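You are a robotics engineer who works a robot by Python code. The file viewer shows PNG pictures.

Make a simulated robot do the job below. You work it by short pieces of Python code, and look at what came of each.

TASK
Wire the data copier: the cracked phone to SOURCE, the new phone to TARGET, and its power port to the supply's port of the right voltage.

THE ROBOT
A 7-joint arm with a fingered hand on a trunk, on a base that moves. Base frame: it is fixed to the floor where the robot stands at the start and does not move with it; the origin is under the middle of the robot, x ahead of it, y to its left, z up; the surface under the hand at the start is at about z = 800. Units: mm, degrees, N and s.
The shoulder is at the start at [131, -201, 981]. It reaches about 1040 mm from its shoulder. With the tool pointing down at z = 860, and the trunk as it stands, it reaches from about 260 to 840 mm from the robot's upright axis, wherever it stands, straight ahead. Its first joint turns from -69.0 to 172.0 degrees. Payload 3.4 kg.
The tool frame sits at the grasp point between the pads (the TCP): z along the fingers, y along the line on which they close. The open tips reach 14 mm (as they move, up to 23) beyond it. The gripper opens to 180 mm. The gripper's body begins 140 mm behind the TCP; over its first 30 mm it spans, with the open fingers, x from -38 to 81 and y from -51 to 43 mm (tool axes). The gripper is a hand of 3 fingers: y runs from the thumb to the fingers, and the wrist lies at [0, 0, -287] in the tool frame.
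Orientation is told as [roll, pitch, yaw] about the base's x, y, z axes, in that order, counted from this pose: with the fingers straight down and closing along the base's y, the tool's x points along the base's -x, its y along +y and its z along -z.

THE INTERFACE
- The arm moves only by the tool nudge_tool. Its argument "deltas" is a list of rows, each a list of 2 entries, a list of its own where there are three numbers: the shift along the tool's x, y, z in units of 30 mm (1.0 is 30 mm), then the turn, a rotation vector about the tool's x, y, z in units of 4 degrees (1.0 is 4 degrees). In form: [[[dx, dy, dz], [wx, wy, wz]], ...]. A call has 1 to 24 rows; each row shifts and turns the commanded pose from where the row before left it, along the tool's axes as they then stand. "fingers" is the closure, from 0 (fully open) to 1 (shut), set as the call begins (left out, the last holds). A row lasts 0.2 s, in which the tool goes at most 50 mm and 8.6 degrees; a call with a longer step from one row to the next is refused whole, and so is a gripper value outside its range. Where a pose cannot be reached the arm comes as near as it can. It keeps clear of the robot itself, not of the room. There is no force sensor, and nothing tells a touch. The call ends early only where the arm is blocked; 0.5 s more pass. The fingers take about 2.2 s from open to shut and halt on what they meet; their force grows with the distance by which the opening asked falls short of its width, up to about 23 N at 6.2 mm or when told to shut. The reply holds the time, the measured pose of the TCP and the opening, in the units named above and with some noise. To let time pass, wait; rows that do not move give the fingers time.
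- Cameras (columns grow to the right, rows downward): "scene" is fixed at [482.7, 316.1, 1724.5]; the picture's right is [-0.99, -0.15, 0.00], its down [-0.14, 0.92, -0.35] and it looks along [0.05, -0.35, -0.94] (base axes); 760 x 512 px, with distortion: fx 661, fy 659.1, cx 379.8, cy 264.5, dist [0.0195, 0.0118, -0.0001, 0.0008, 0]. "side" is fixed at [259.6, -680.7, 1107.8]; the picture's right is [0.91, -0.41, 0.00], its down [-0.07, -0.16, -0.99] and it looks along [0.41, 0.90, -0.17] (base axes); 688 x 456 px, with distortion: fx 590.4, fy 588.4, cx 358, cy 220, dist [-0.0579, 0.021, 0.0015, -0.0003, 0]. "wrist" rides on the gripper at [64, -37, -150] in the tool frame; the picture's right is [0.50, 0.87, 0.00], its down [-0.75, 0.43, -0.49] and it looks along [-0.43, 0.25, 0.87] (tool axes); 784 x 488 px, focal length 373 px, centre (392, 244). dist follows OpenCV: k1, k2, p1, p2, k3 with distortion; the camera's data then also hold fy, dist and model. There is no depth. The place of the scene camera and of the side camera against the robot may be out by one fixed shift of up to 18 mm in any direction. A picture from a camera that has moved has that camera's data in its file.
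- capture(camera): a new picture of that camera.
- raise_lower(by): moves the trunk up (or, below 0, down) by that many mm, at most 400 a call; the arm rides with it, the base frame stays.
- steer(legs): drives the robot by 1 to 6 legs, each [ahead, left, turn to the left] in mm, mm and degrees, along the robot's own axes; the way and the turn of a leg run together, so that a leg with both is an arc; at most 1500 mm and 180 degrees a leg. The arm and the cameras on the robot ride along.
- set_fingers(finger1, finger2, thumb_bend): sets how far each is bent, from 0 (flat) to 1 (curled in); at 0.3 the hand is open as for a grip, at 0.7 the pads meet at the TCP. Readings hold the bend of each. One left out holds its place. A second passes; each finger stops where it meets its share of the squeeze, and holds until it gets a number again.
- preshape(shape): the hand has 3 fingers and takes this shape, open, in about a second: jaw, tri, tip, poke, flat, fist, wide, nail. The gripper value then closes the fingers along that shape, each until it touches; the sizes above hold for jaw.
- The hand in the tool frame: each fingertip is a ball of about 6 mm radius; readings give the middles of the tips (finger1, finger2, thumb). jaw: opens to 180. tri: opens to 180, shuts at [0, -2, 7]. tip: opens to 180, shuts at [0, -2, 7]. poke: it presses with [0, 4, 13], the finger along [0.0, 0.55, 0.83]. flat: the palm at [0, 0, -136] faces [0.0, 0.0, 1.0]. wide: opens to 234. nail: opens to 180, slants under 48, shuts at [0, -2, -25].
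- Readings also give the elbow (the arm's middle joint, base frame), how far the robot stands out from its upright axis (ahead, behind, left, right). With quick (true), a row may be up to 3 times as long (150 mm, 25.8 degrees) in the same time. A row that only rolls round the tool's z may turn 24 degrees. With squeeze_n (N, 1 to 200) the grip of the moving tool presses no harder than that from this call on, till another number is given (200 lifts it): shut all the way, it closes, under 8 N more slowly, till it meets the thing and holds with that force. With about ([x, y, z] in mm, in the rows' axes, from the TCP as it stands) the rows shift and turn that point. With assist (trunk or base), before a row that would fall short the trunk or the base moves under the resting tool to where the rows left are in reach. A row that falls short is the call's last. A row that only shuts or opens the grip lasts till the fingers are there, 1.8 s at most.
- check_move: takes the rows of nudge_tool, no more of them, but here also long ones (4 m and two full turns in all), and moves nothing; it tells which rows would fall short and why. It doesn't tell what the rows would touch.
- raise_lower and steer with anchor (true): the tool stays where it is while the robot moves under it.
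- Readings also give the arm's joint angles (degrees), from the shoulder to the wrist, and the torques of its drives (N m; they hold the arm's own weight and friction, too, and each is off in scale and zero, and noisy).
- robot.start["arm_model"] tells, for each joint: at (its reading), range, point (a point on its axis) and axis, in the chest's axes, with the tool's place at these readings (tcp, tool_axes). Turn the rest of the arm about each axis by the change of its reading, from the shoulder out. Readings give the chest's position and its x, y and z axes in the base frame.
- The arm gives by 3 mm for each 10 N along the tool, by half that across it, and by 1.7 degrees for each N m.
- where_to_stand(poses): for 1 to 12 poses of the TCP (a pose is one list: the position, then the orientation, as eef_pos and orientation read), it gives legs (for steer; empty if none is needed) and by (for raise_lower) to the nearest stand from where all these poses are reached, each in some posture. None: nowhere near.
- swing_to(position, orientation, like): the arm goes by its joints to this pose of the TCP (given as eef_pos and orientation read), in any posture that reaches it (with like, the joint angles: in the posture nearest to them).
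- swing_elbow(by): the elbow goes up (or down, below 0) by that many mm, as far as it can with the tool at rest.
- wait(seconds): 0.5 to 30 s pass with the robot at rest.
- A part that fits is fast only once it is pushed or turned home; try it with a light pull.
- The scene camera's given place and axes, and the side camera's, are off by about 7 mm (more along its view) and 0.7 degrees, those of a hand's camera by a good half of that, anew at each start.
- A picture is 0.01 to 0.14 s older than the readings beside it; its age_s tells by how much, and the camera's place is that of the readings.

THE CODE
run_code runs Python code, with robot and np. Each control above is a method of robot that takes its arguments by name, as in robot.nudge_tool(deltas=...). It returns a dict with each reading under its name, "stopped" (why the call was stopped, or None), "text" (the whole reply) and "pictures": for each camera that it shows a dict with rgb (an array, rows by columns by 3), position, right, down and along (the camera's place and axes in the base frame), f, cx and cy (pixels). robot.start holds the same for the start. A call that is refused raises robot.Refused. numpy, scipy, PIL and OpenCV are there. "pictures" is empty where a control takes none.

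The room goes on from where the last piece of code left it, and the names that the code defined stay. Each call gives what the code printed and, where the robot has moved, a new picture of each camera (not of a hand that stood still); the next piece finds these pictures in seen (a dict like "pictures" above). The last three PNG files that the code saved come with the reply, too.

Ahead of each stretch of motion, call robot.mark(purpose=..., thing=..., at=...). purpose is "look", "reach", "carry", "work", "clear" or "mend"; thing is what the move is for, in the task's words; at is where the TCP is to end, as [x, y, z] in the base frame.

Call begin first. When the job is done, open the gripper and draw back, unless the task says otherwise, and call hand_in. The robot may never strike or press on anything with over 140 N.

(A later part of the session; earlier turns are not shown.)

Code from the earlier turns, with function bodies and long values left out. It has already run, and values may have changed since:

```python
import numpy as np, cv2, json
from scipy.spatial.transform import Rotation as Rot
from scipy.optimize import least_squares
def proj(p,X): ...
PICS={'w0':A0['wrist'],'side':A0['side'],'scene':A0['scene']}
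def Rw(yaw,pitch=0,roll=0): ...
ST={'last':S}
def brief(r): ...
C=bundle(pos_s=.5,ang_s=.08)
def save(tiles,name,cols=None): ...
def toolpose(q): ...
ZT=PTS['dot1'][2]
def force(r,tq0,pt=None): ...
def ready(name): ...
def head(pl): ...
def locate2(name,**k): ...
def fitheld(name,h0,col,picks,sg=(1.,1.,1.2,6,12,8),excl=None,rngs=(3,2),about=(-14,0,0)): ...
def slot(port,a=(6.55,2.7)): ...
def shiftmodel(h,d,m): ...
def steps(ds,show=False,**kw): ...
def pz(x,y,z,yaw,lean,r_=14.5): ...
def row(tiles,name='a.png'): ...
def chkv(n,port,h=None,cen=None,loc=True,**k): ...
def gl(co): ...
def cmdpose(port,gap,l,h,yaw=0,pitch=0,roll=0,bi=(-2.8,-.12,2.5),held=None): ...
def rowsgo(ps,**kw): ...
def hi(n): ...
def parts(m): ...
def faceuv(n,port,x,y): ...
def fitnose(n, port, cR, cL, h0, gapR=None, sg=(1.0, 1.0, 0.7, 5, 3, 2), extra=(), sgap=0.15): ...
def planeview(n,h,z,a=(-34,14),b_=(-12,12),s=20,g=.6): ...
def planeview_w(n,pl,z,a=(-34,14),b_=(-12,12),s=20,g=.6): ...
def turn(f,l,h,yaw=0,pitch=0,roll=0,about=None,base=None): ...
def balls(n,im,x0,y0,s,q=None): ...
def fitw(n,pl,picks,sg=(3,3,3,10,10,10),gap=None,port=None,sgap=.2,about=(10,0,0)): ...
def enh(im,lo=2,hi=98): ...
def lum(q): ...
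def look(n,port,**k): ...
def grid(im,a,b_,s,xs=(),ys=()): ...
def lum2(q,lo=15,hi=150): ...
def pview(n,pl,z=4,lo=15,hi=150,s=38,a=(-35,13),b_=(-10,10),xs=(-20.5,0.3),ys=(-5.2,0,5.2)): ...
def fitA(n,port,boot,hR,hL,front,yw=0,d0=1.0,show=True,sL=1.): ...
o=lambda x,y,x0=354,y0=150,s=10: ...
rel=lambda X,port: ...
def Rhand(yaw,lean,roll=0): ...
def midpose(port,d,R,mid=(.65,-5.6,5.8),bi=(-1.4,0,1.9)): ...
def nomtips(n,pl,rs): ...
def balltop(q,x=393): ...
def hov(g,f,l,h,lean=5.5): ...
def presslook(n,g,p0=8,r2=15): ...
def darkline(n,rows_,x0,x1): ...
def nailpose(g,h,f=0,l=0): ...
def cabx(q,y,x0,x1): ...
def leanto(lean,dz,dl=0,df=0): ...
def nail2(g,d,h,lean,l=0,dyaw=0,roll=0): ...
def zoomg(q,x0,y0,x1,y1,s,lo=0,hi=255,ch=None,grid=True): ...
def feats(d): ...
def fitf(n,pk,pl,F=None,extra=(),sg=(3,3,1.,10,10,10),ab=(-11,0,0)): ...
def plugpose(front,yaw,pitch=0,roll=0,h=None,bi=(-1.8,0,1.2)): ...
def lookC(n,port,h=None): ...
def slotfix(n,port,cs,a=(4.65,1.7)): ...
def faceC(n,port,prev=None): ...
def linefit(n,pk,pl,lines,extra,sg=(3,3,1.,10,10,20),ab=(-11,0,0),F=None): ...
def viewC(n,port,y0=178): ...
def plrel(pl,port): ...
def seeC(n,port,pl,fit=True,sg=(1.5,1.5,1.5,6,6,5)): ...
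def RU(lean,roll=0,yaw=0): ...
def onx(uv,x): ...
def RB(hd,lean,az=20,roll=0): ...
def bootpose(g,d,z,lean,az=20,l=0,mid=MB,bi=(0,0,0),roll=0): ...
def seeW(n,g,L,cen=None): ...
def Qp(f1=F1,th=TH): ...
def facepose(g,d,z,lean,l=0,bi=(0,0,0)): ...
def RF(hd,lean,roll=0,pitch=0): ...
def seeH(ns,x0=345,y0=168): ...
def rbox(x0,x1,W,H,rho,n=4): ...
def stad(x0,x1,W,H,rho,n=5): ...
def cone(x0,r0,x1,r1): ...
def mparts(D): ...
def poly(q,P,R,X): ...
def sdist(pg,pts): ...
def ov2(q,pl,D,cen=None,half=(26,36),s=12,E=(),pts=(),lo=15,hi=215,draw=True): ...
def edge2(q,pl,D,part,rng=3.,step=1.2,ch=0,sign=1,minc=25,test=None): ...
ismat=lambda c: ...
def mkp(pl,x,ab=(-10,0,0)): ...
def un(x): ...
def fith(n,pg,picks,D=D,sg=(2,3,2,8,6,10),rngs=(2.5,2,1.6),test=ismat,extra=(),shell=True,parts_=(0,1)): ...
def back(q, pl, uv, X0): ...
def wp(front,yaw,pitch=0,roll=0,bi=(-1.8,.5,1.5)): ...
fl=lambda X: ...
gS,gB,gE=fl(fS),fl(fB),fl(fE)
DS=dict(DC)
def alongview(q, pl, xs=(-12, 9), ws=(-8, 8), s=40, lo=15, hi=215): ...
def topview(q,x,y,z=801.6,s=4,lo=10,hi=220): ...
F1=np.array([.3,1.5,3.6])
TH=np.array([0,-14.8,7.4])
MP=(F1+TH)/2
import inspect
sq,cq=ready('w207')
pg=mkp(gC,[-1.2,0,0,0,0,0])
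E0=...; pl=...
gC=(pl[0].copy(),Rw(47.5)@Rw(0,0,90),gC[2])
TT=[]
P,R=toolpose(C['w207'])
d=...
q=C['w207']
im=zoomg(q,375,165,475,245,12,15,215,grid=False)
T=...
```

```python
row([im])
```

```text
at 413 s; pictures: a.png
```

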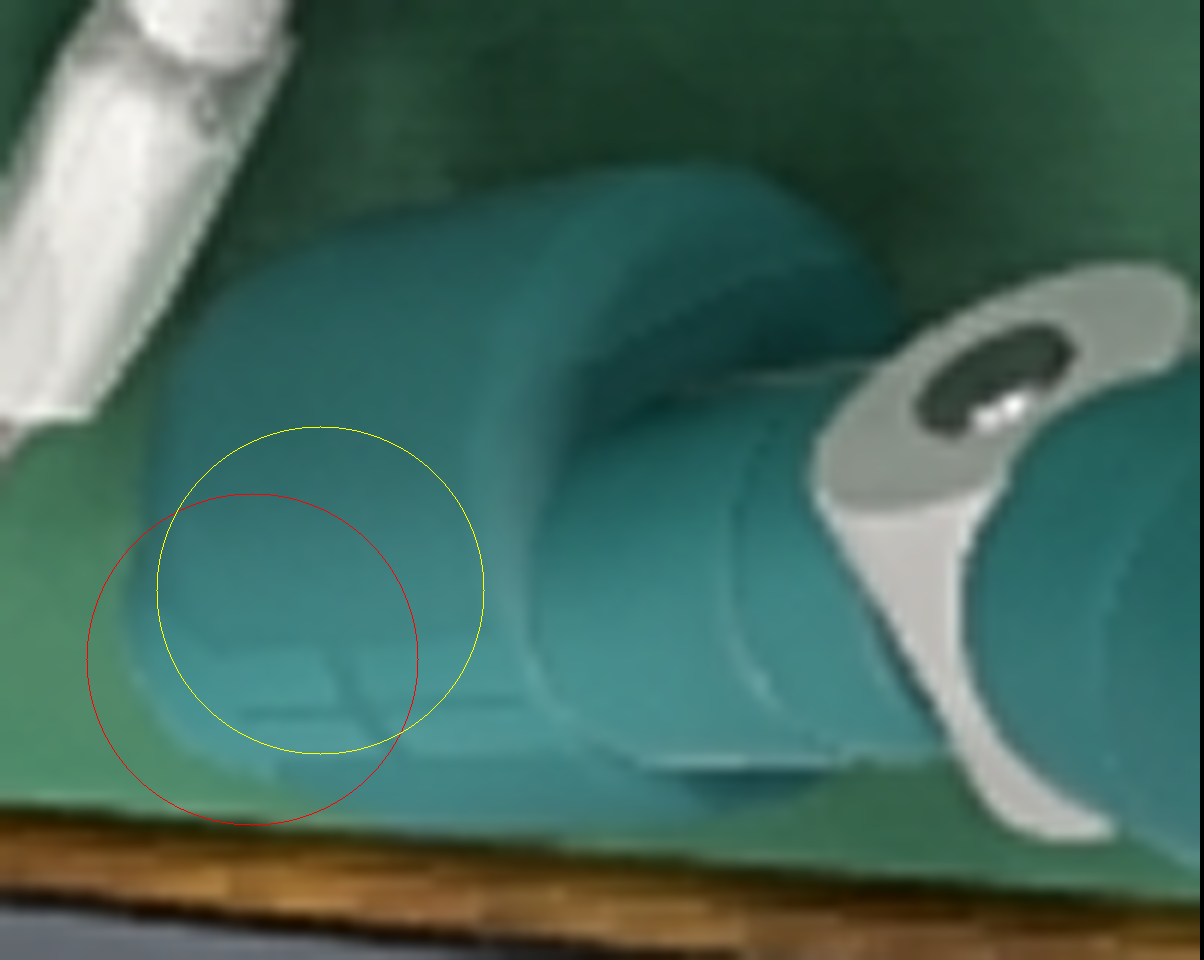

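```python
B_=Rw(head(gC)); P,R=ST['cmd']
tg=(P+B_@np.array([-0.8,-4.3,-18.0]),R)
robot.mark(purpose='reach',thing='small plug of the white cable',at=[float(x) for x in tg[0]])
tq0=np.array(ST['last']['joint torques'])
r=rowsgo([(P+B_@np.array([-0.3,-1.2,-7.]),R),(P+B_@np.array([-0.7,-2.8,-14.]),R),tg])
brief(r); print(force(r,tq0))
seeW('w208',gC,[r['fingertips'][0],F1,r['fingertips'][2]])
```

```text
{'stopped': None, 'clock': 414.5, 'eef_pos': [653.1, 336.2, 813.8], 'orientation': [-12.3, -28.3, 45.8], 'bend': [0.71, 0.0, 0.61], 'fingertips': [[3.2, 2.8, 5.7], [-120.0, 68.9, -16.4], [0.4, -25.6, 6.9]], 'joint angles': [142.3, 12.0, -127.5, 68.1, -65.1, 48.0, 95.7], 'joint torques': [25.98, 0.86, 7.24, -6.29, 0.37, -0.37, -0.01], 'elbow': [275.3, 30.9, 1144.6]}
[ 0.62  0.25 -0.6 ]
w208 []
w208 tool [652.2  336.85 814.2 ] minus cmd [-1.68 -0.52  2.68] [0.21 0.1  0.02]
tips (fwd,left,height) [[-16.1, 10.6, 6.3], [-14.7, 9.8, 9.7], [-16.8, -17.3, 11.9]]
at 415 s; pictures: scene, wrist, side, a.png, b.png
```

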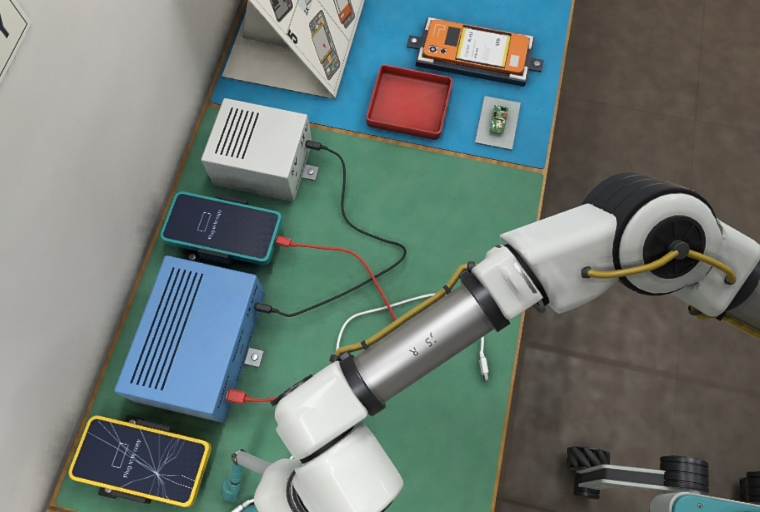

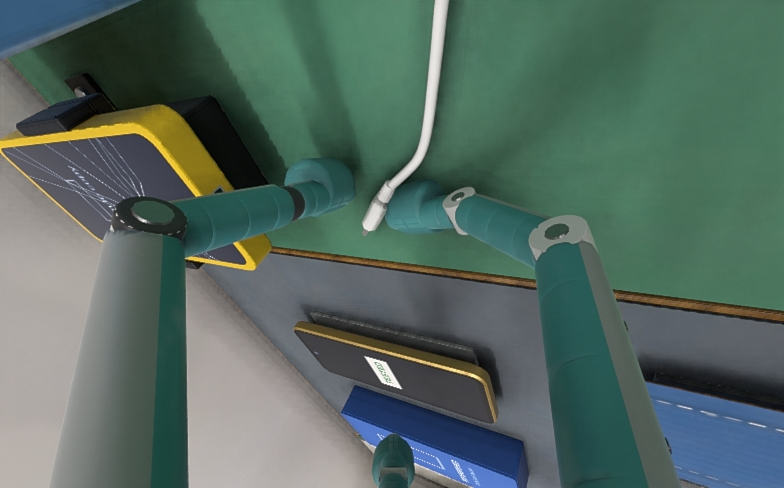

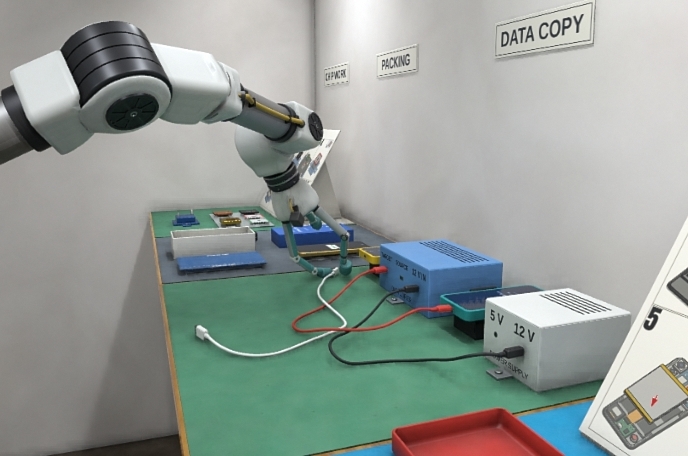

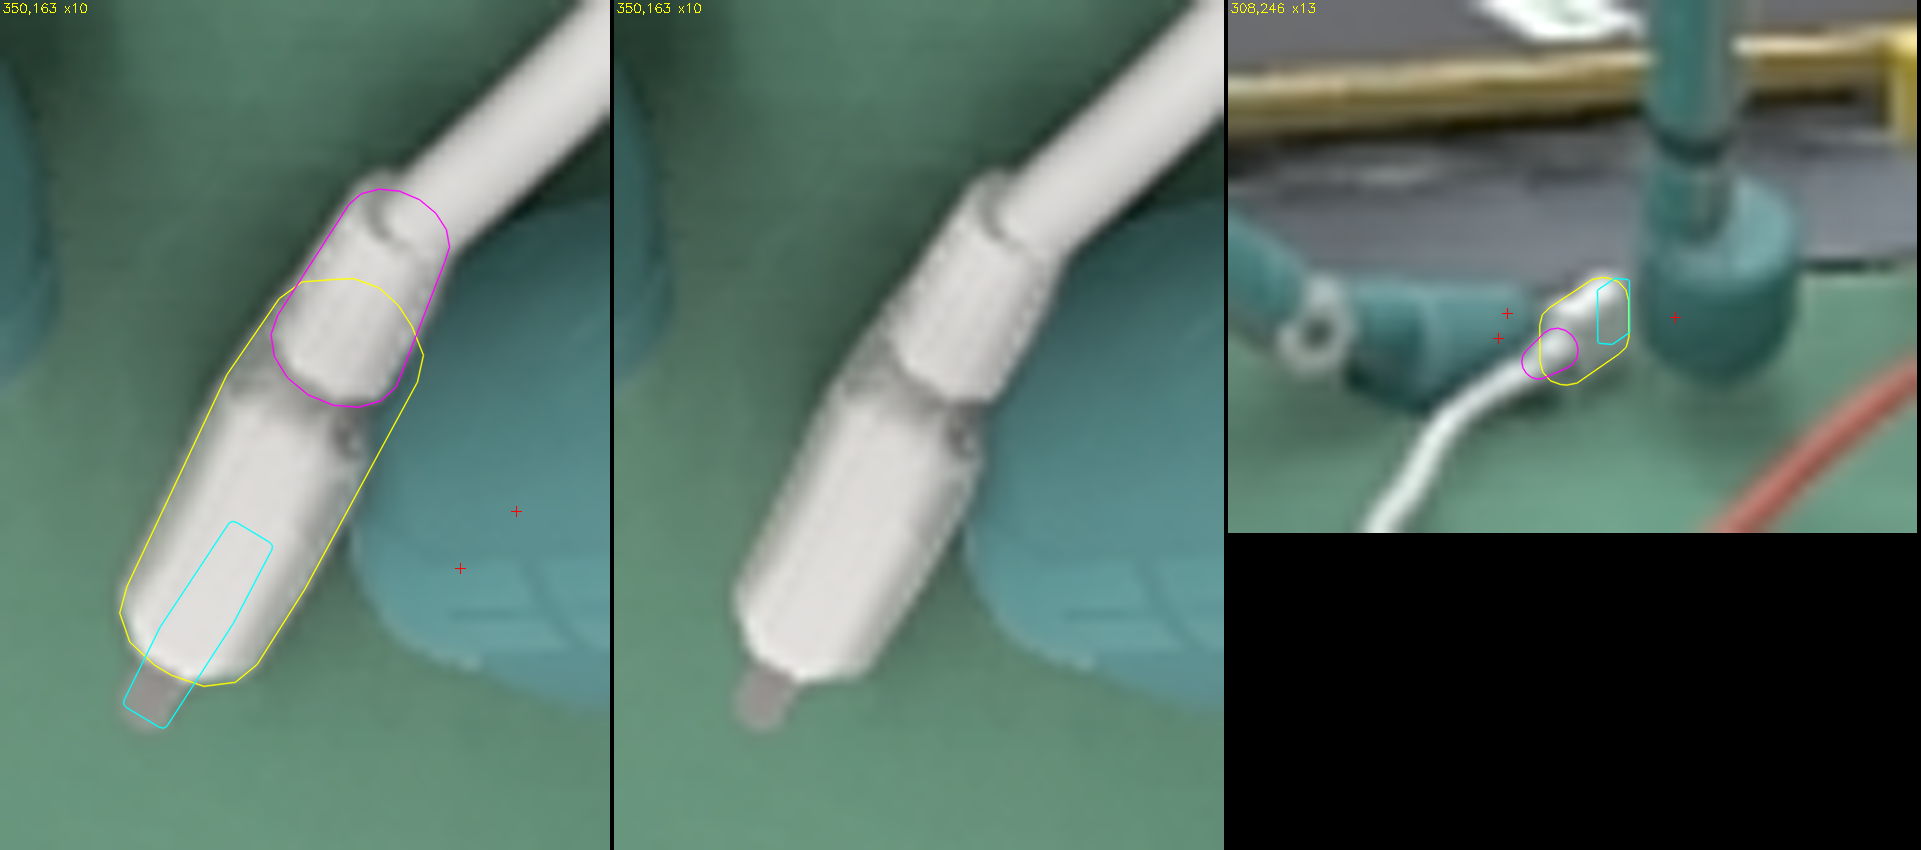

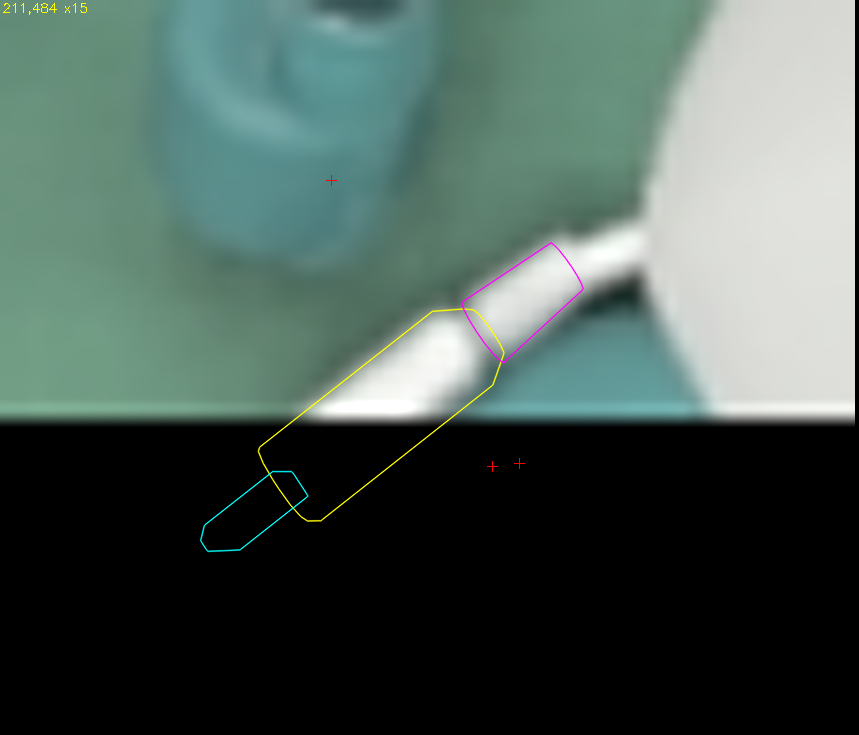

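```python
import linecache
for k in range(192,209):
    n='w%d'%k
    if n in PICS:
        P,R=toolpose(C[n]); t=PICS[n]['tips'][[0,2]]; T=P+t@R.T
        print(n,t.round(1).tolist(),'heights',(T[:,2]-ZT).round(1),'dist',np.linalg.norm(t[0]-t[1]).round(1))
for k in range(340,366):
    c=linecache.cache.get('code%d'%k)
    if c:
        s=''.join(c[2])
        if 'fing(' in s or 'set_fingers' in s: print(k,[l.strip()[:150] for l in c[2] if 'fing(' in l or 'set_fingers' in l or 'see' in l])
```

```text
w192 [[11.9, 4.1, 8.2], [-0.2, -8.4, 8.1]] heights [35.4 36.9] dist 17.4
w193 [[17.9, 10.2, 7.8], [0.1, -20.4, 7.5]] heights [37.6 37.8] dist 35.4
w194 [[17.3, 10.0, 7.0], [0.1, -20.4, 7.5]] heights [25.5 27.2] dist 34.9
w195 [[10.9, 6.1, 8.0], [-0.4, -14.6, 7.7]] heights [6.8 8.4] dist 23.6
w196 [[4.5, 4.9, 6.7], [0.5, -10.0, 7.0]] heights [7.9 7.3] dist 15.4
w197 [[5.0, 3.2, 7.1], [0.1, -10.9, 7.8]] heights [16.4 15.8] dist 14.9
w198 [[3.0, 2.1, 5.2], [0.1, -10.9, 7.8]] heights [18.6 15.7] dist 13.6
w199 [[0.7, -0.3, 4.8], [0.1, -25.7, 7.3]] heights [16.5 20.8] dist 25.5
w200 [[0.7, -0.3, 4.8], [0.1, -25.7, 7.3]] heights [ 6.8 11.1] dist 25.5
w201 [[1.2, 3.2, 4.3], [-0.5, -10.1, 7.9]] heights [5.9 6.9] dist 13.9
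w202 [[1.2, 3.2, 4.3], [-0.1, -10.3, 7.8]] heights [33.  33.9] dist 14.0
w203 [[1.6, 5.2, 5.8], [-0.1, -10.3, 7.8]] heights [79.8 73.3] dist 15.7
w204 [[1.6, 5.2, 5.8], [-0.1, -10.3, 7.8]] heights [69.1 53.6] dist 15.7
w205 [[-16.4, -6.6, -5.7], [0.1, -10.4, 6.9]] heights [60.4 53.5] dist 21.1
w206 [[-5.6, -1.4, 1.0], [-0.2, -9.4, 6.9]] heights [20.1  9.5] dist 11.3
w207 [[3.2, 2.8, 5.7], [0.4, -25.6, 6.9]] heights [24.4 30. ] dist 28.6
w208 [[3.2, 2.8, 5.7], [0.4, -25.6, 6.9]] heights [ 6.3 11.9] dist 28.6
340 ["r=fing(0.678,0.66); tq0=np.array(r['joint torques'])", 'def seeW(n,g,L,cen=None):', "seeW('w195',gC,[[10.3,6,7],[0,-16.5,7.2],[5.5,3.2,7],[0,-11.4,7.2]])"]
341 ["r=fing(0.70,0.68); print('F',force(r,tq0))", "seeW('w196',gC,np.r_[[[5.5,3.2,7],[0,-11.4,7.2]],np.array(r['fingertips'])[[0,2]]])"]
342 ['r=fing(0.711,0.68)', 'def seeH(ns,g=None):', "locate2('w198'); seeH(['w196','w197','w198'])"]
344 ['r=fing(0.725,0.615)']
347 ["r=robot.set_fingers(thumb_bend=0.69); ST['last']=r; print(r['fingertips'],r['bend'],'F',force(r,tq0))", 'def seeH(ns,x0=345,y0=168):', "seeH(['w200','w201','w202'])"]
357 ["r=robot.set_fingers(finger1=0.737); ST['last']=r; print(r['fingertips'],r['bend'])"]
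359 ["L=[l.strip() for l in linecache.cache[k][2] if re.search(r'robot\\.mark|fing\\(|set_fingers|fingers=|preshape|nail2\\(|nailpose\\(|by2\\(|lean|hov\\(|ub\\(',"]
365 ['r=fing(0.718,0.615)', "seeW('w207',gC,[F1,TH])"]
at 415 s; pictures: none, as the robot has not moved
```

```python
P,R=ST['cmd']
r=rowsgo([(P+B_@np.array([0.3,0,-1.7]),R)]); print(r['eef_pos'],r['fingertips'],force(r,tq0))
r=robot.set_fingers(finger1=0.72,thumb_bend=0.668); ST['last']=r; print(r['fingertips'],r['bend'],'F',force(r,tq0))
seeW('w209',gC,[r['fingertips'][0],r['fingertips'][2]])
```

```text
[652.2, 337.1, 812.7] [[2.7, 2.2, 5.2], [-120.0, 68.9, -16.4], [0.4, -25.6, 6.9]] [ 0.59  0.21 -0.86]
[[-0.2, 1.2, 4.2], [-120.0, 68.9, -16.4], [0.3, -15.4, 7.3]] [0.72, 0.0, 0.66] F [-0.06  0.14 -0.2 ]
w209 []
w209 tool [652.31 337.74 812.  ] minus cmd [-1.77  0.15  2.18] [0.2  0.09 0.01]
tips (fwd,left,height) [[-13.3, 9.9, 7.3], [-14.5, -7.0, 7.5]]
at 416 s; pictures: scene, wrist, side, a.png, b.png
```

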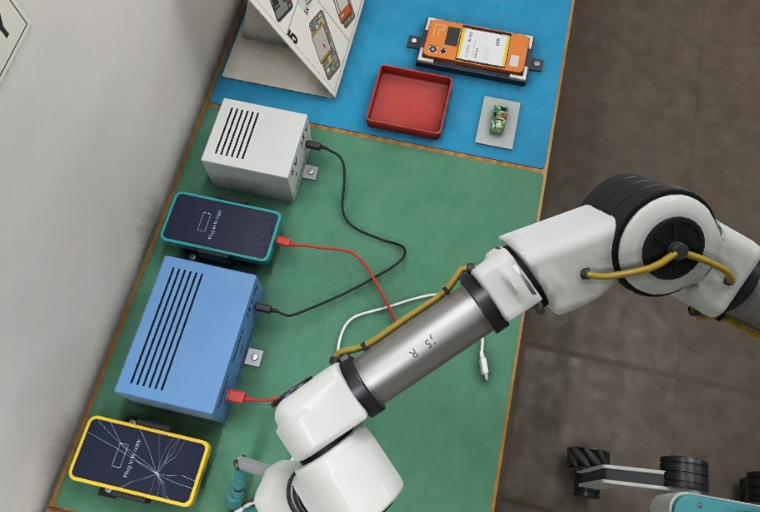

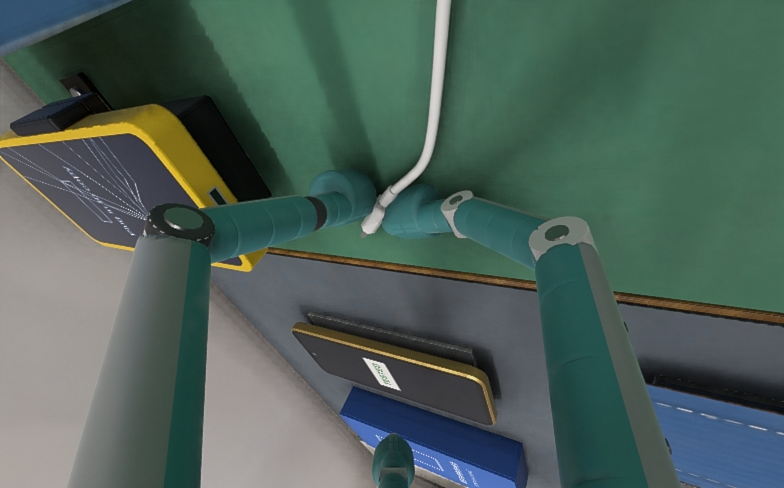

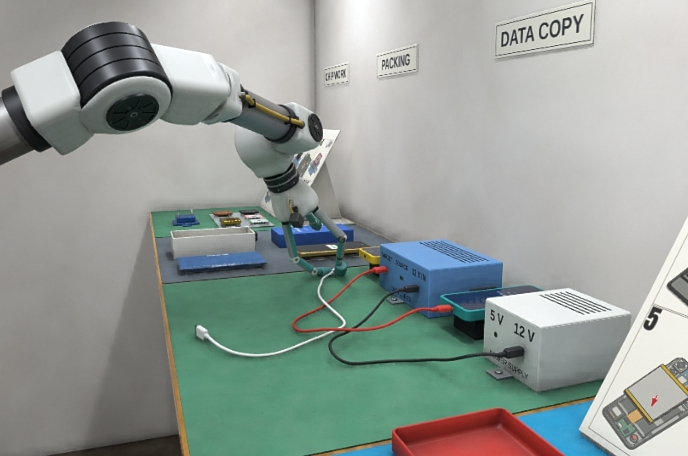

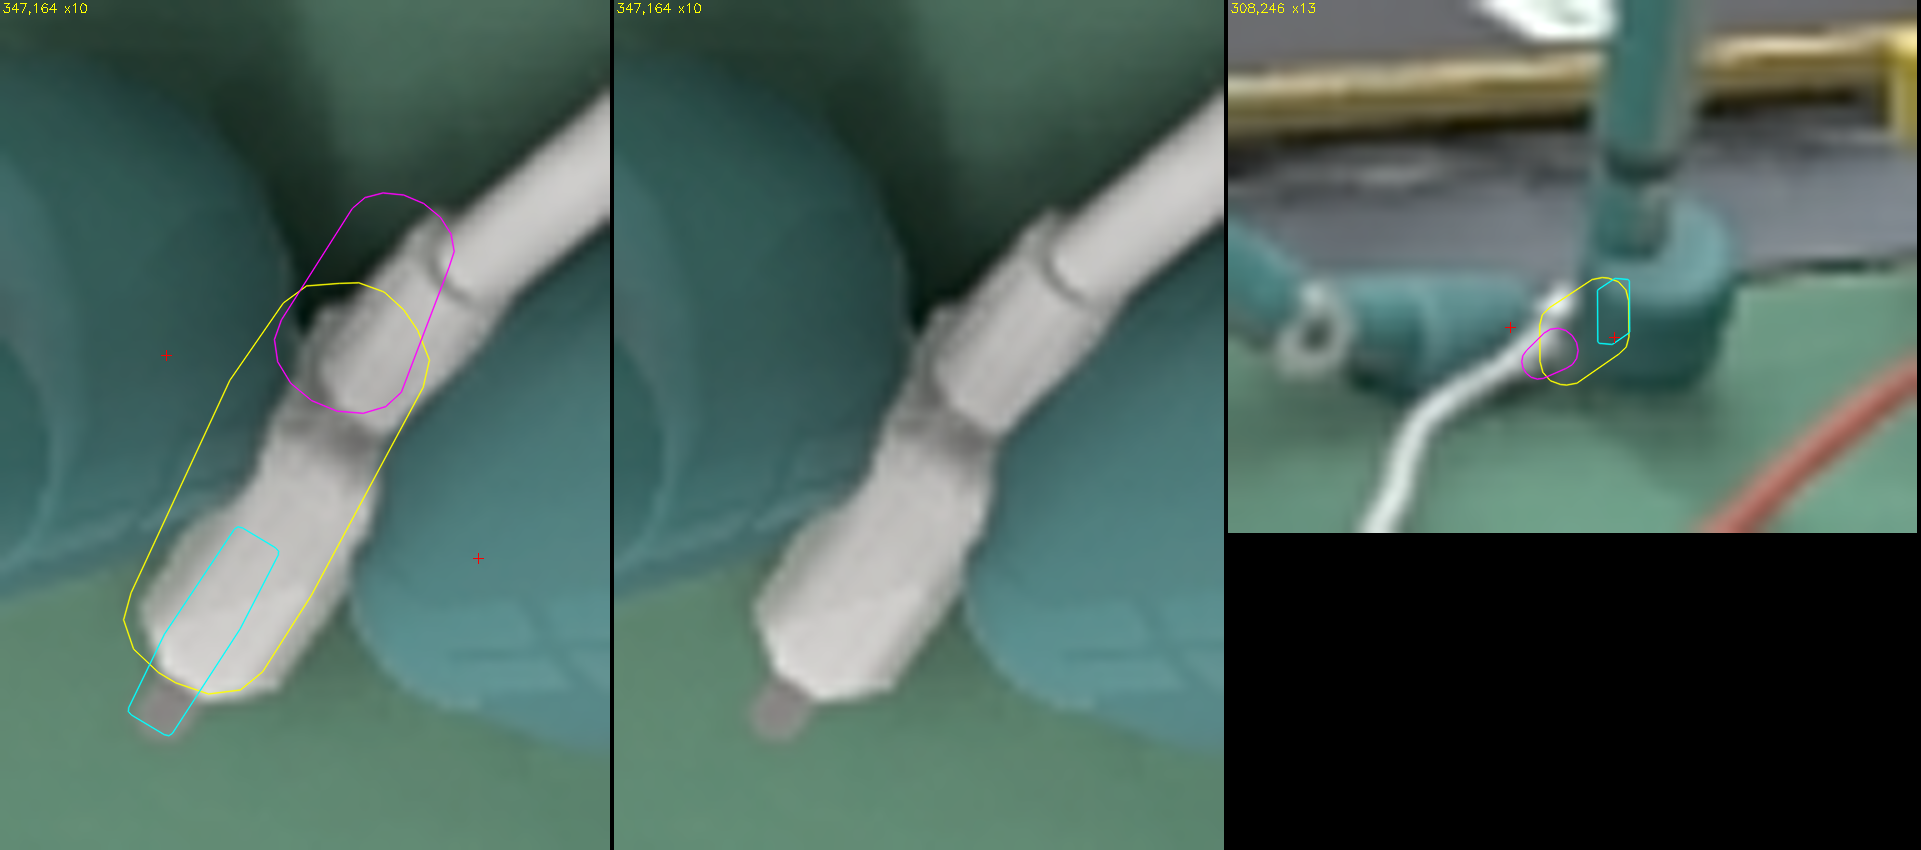

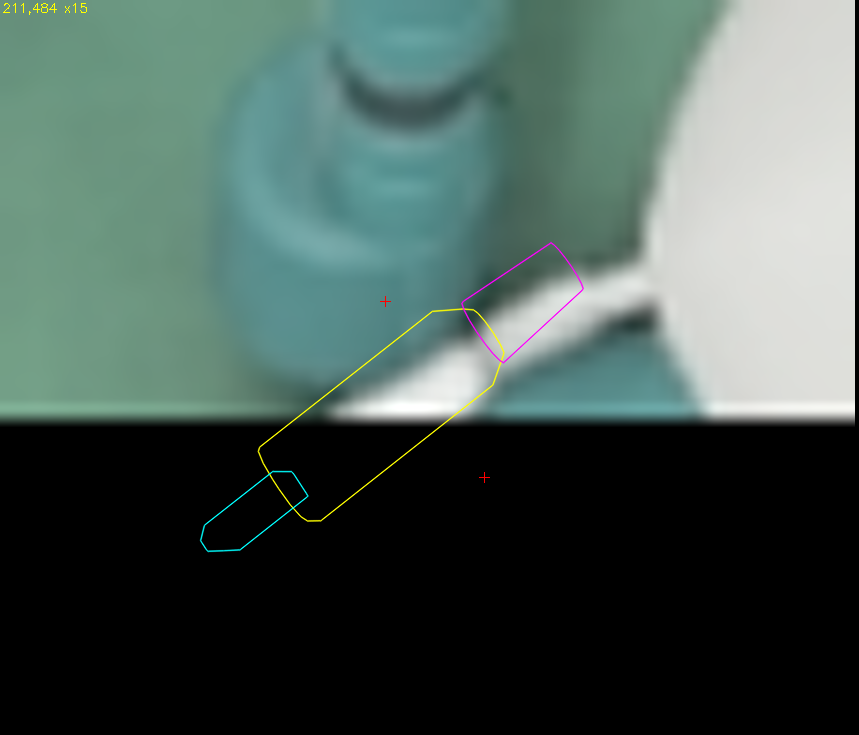

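```python
P,R=ST['cmd']
robot.mark(purpose='carry',thing='small plug of the white cable',at=[float(x) for x in P+[0,0,22]])
dl=np.array([-6.,-6,0])
r=rowsgo([(P+[0,0,3],R),(P+[0,0,9]+dl*.15,R),(P+[0,0,17]+dl*.55,R),(P+[0,0,22]+dl,R)]); brief(r)
locate2('w210'); seeH(['w208','w209','w210'])
```

```text
{'stopped': None, 'clock': 417.4, 'eef_pos': [648.0, 333.8, 833.3], 'orientation': [-12.4, -28.4, 45.8], 'bend': [0.72, 0.0, 0.65], 'fingertips': [[-0.2, 1.2, 4.2], [-120.0, 68.9, -16.4], [-0.7, -16.5, 5.9]], 'joint angles': [144.0, 13.0, -126.7, 69.1, -64.7, 49.5, 95.4], 'joint torques': [26.34, 1.26, 7.75, -6.04, 0.59, -0.2, -0.1], 'elbow': [269.2, 20.8, 1153.3]}
w210 []
w210 tool [647.11 333.82 832.88] minus cmd [-0.97  2.23  1.05] [ 0.2   0.05 -0.01]
at 417 s; pictures: scene, wrist, side, a.png, b.png
```

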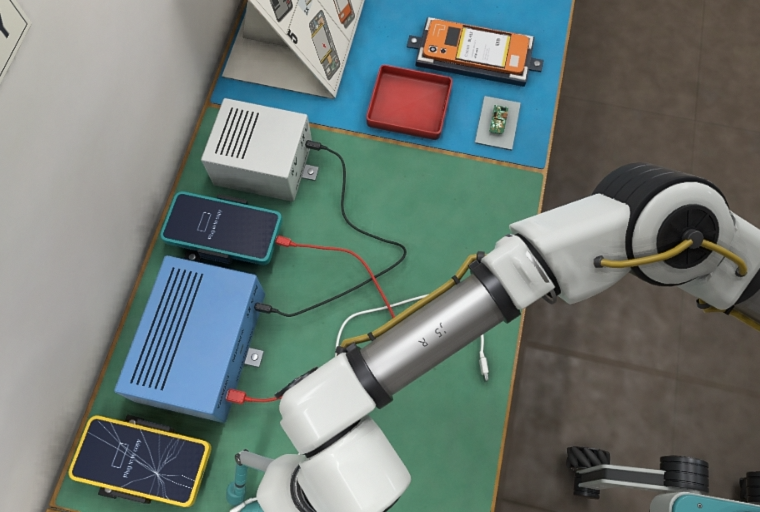

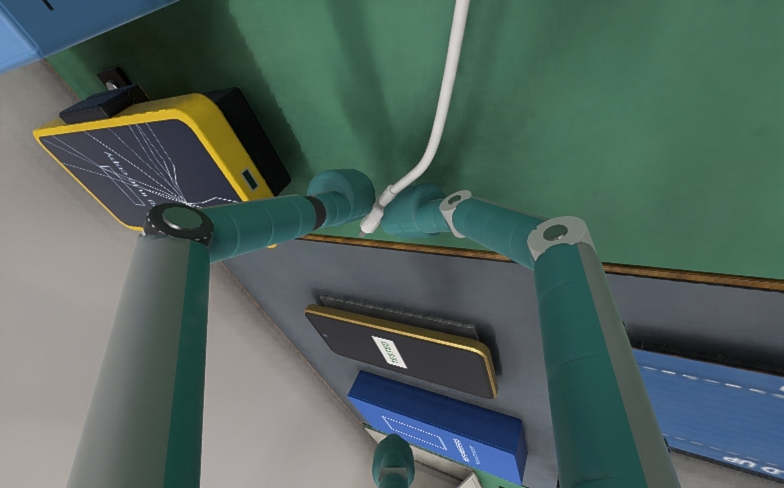

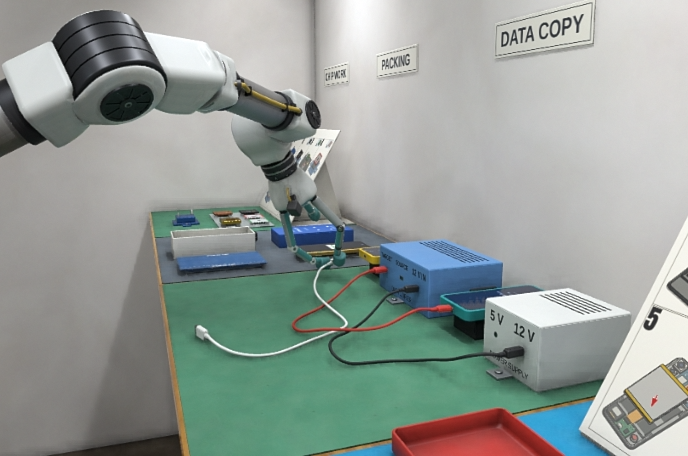

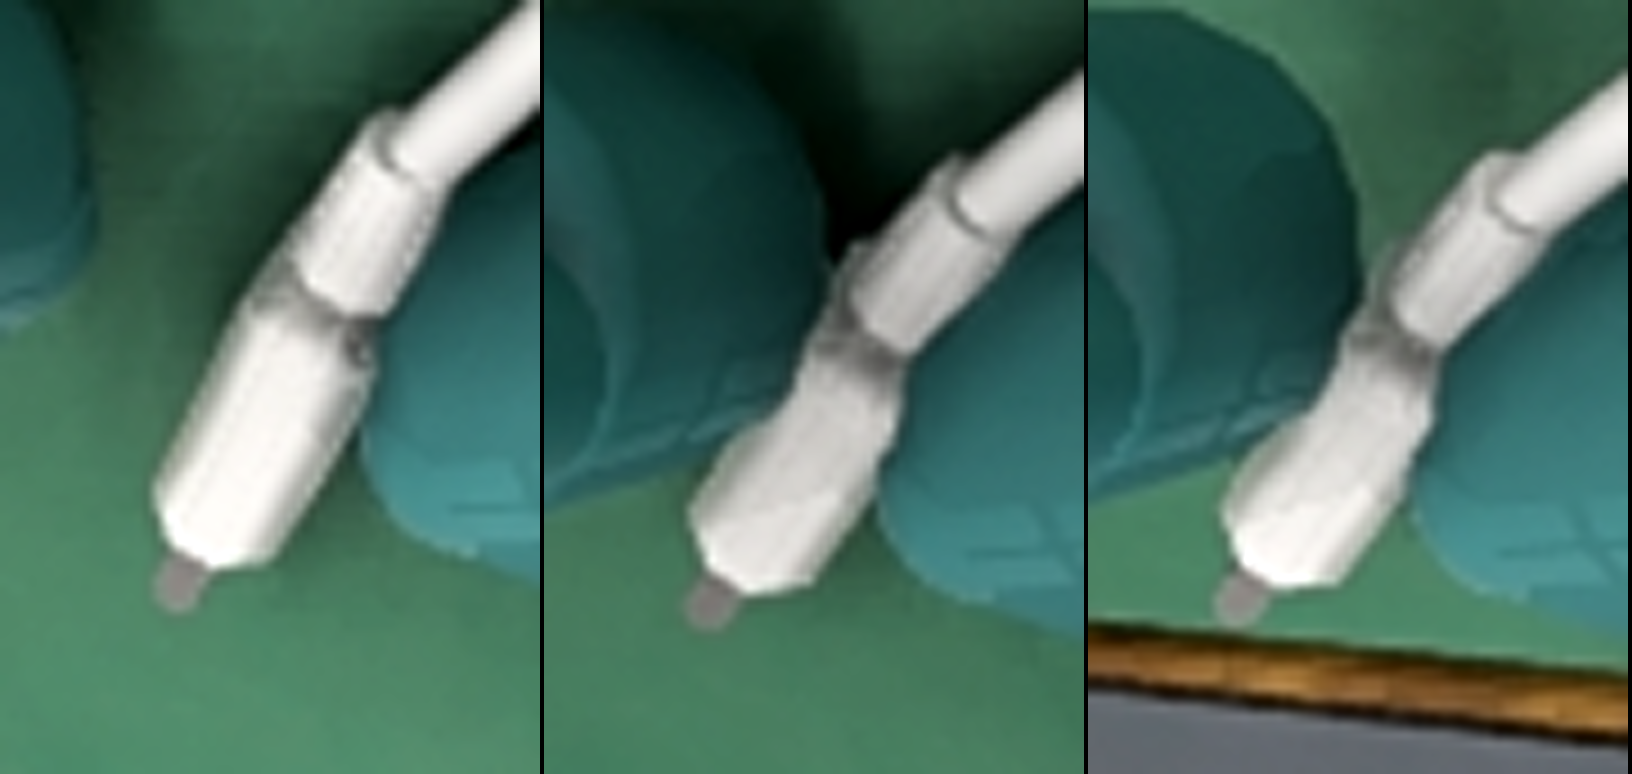

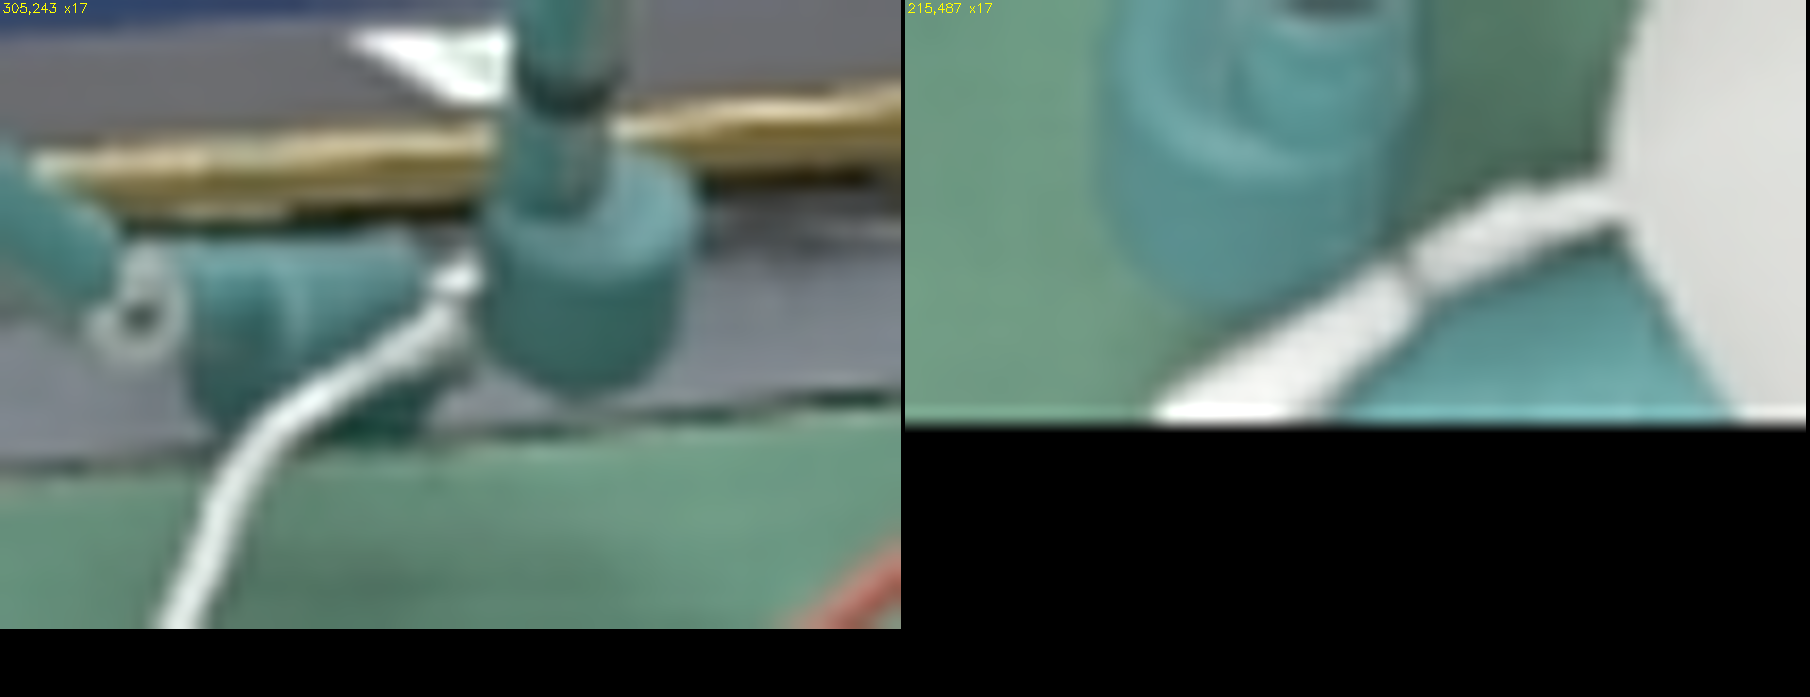

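```python
q=C['w210']; sq,cq=ready('w210')
p208=(gC[0],gC[1]@Rw(0,0,180))
print(gS,gB,gE,[proj(C['w208'],p208[0]+p208[1]@g_)[0].round(1) for g_ in (gS,gB,gE)])
row([zoomg(C['w208'],356,176,402,242,15,15,215),zoomg(q,356,176,402,242,15,15,215)])
row([zoomg(cq,226,492,256,512,30,15,255),zoomg(sq,322,254,340,270,36,15,255)],'b.png')
```

```text
[ 6.4  -3.91  0.19] [-19.82  -3.33  -0.1 ] [-28.99  -2.21  -0.11] [array([364.5, 233.7]), array([380.1, 201.8]), array([387.6, 187.4])]
at 417 s; pictures: a.png, b.png
```

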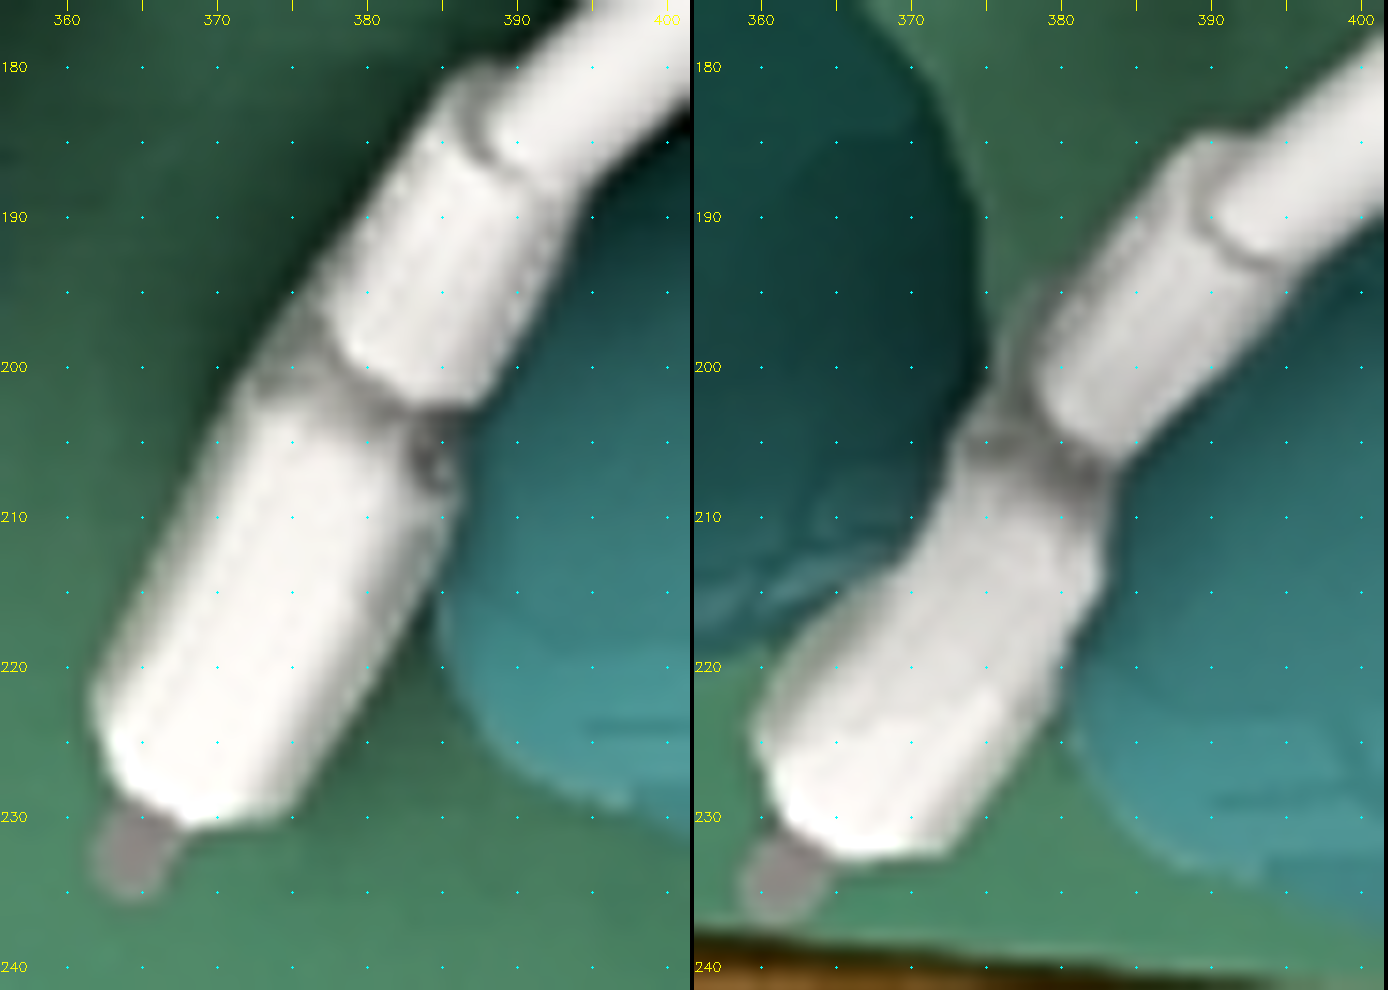

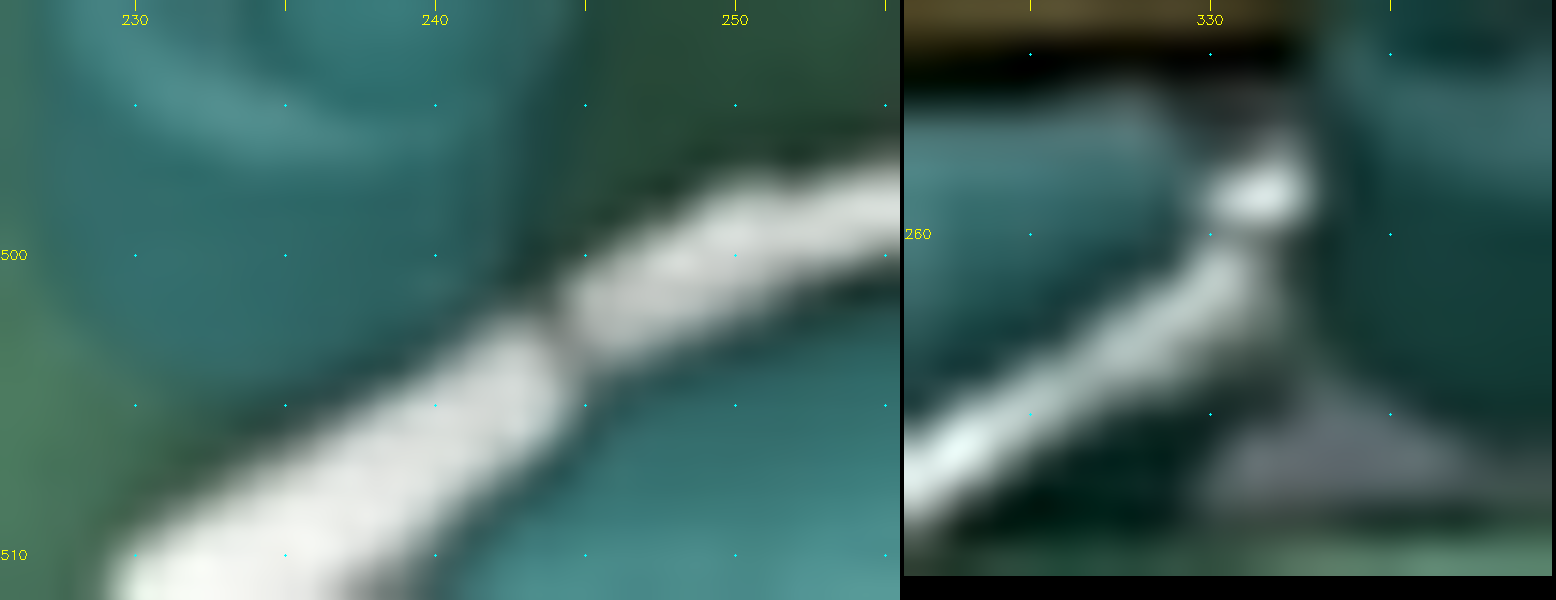

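```python
q8=C['w208']; s8,c8=ready('w208')
# refine the reference pose on the mat
pl=p208
for rng in (2.5,2):
    E0=edge2(q8,pl,DS,0,rng,ch='y',test=ismat); base=pl; sg=np.array([2,2,.2,3,.5,1.5])
    so=least_squares(lambda y:np.r_[sdist(poly(q8,*mkp(base,y),mparts(DS)[0]),E0)/.3,y/sg],np.zeros(6),loss='soft_l1'); pl=mkp(base,so.x); print(so.x.round(2),len(E0))
p208=pl
hS=back(q8,p208,(364.3,233.0),gS); hB=back(q8,p208,(380.5,201.0),gB); hE=back(q8,p208,(388.3,186.0),gE); print(hS,hB,hE)
Pt,Rt=toolpose(q8); P2,R2=toolpose(q); h0=(Rt.T@(p208[0]-Pt),Rt.T@p208[1]); pg=(P2+R2@h0[0],R2@h0[1]); pg=mkp(pg,[0,1,1.7,-5,0,0])
pk=[(q,hS,(361.2,234.8),.4),(q,hB,(380.3,204.5),.6),(q,hE,(391.0,192.2),.6),(cq,(-20.4,-2,0),(244.2,502.9),.6),(sq,(-20.2,-3.6,0),(330.8,259.9),.7)]
pl_,EE=fith('w210',pg,pk,D=DS,shell=False,sg=(2,3,1.5,8,5,8))
print(Rot.from_matrix(pl_[1]).as_euler('ZYX',degrees=True))
T=P2+PICS['w210']['tips'][[0,2]]@R2.T; print('tips in plug',((T-pl_[0])@pl_[1]).round(1).tolist())
row([ov2(q,pl_,DS,half=(22,36),s=13,E=EE),np.vstack([ov2(sq,pl_,DS,half=(14,9),s=22,hi=255),ov2(cq,pl_,DS,cen=(240,502),half=(14,9),s=22,hi=255)])])
a1=alongview(q8,p208,xs=(-14,14),s=30); a2=alongview(q,pl_,xs=(-14,14),s=30); row([a1[0],a2[0]],'b.png')
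```

```text
[-0.65  0.05 -0.08 -0.25  0.02 -1.37] 43
[ 0.19 -0.02 -0.05  0.01  0.02 -0.18] 40
[ 6.48 -4.04 -0.14] [-19.82  -3.34  -0.27] [-29.18  -2.02  -0.3 ]
y [ 0.18 -0.66  0.13  0.66  0.47  0.79] sd [1.   0.2  0.75 0.67 1.1  3.54] picks [-0.5 -1.   0.4  1.1 -2.  -1.5  1.8  1.4 -1.   1.1] [18, 0]
[ 42.9    0.48 -90.79]
tips in plug [[-14.4, -1.3, 8.7], [-14.1, -3.2, -9.0]]
view angle about axis 3.1 off axis 38.3
view angle about axis -1.5 off axis 37.2
at 417 s; pictures: a.png, b.png
```

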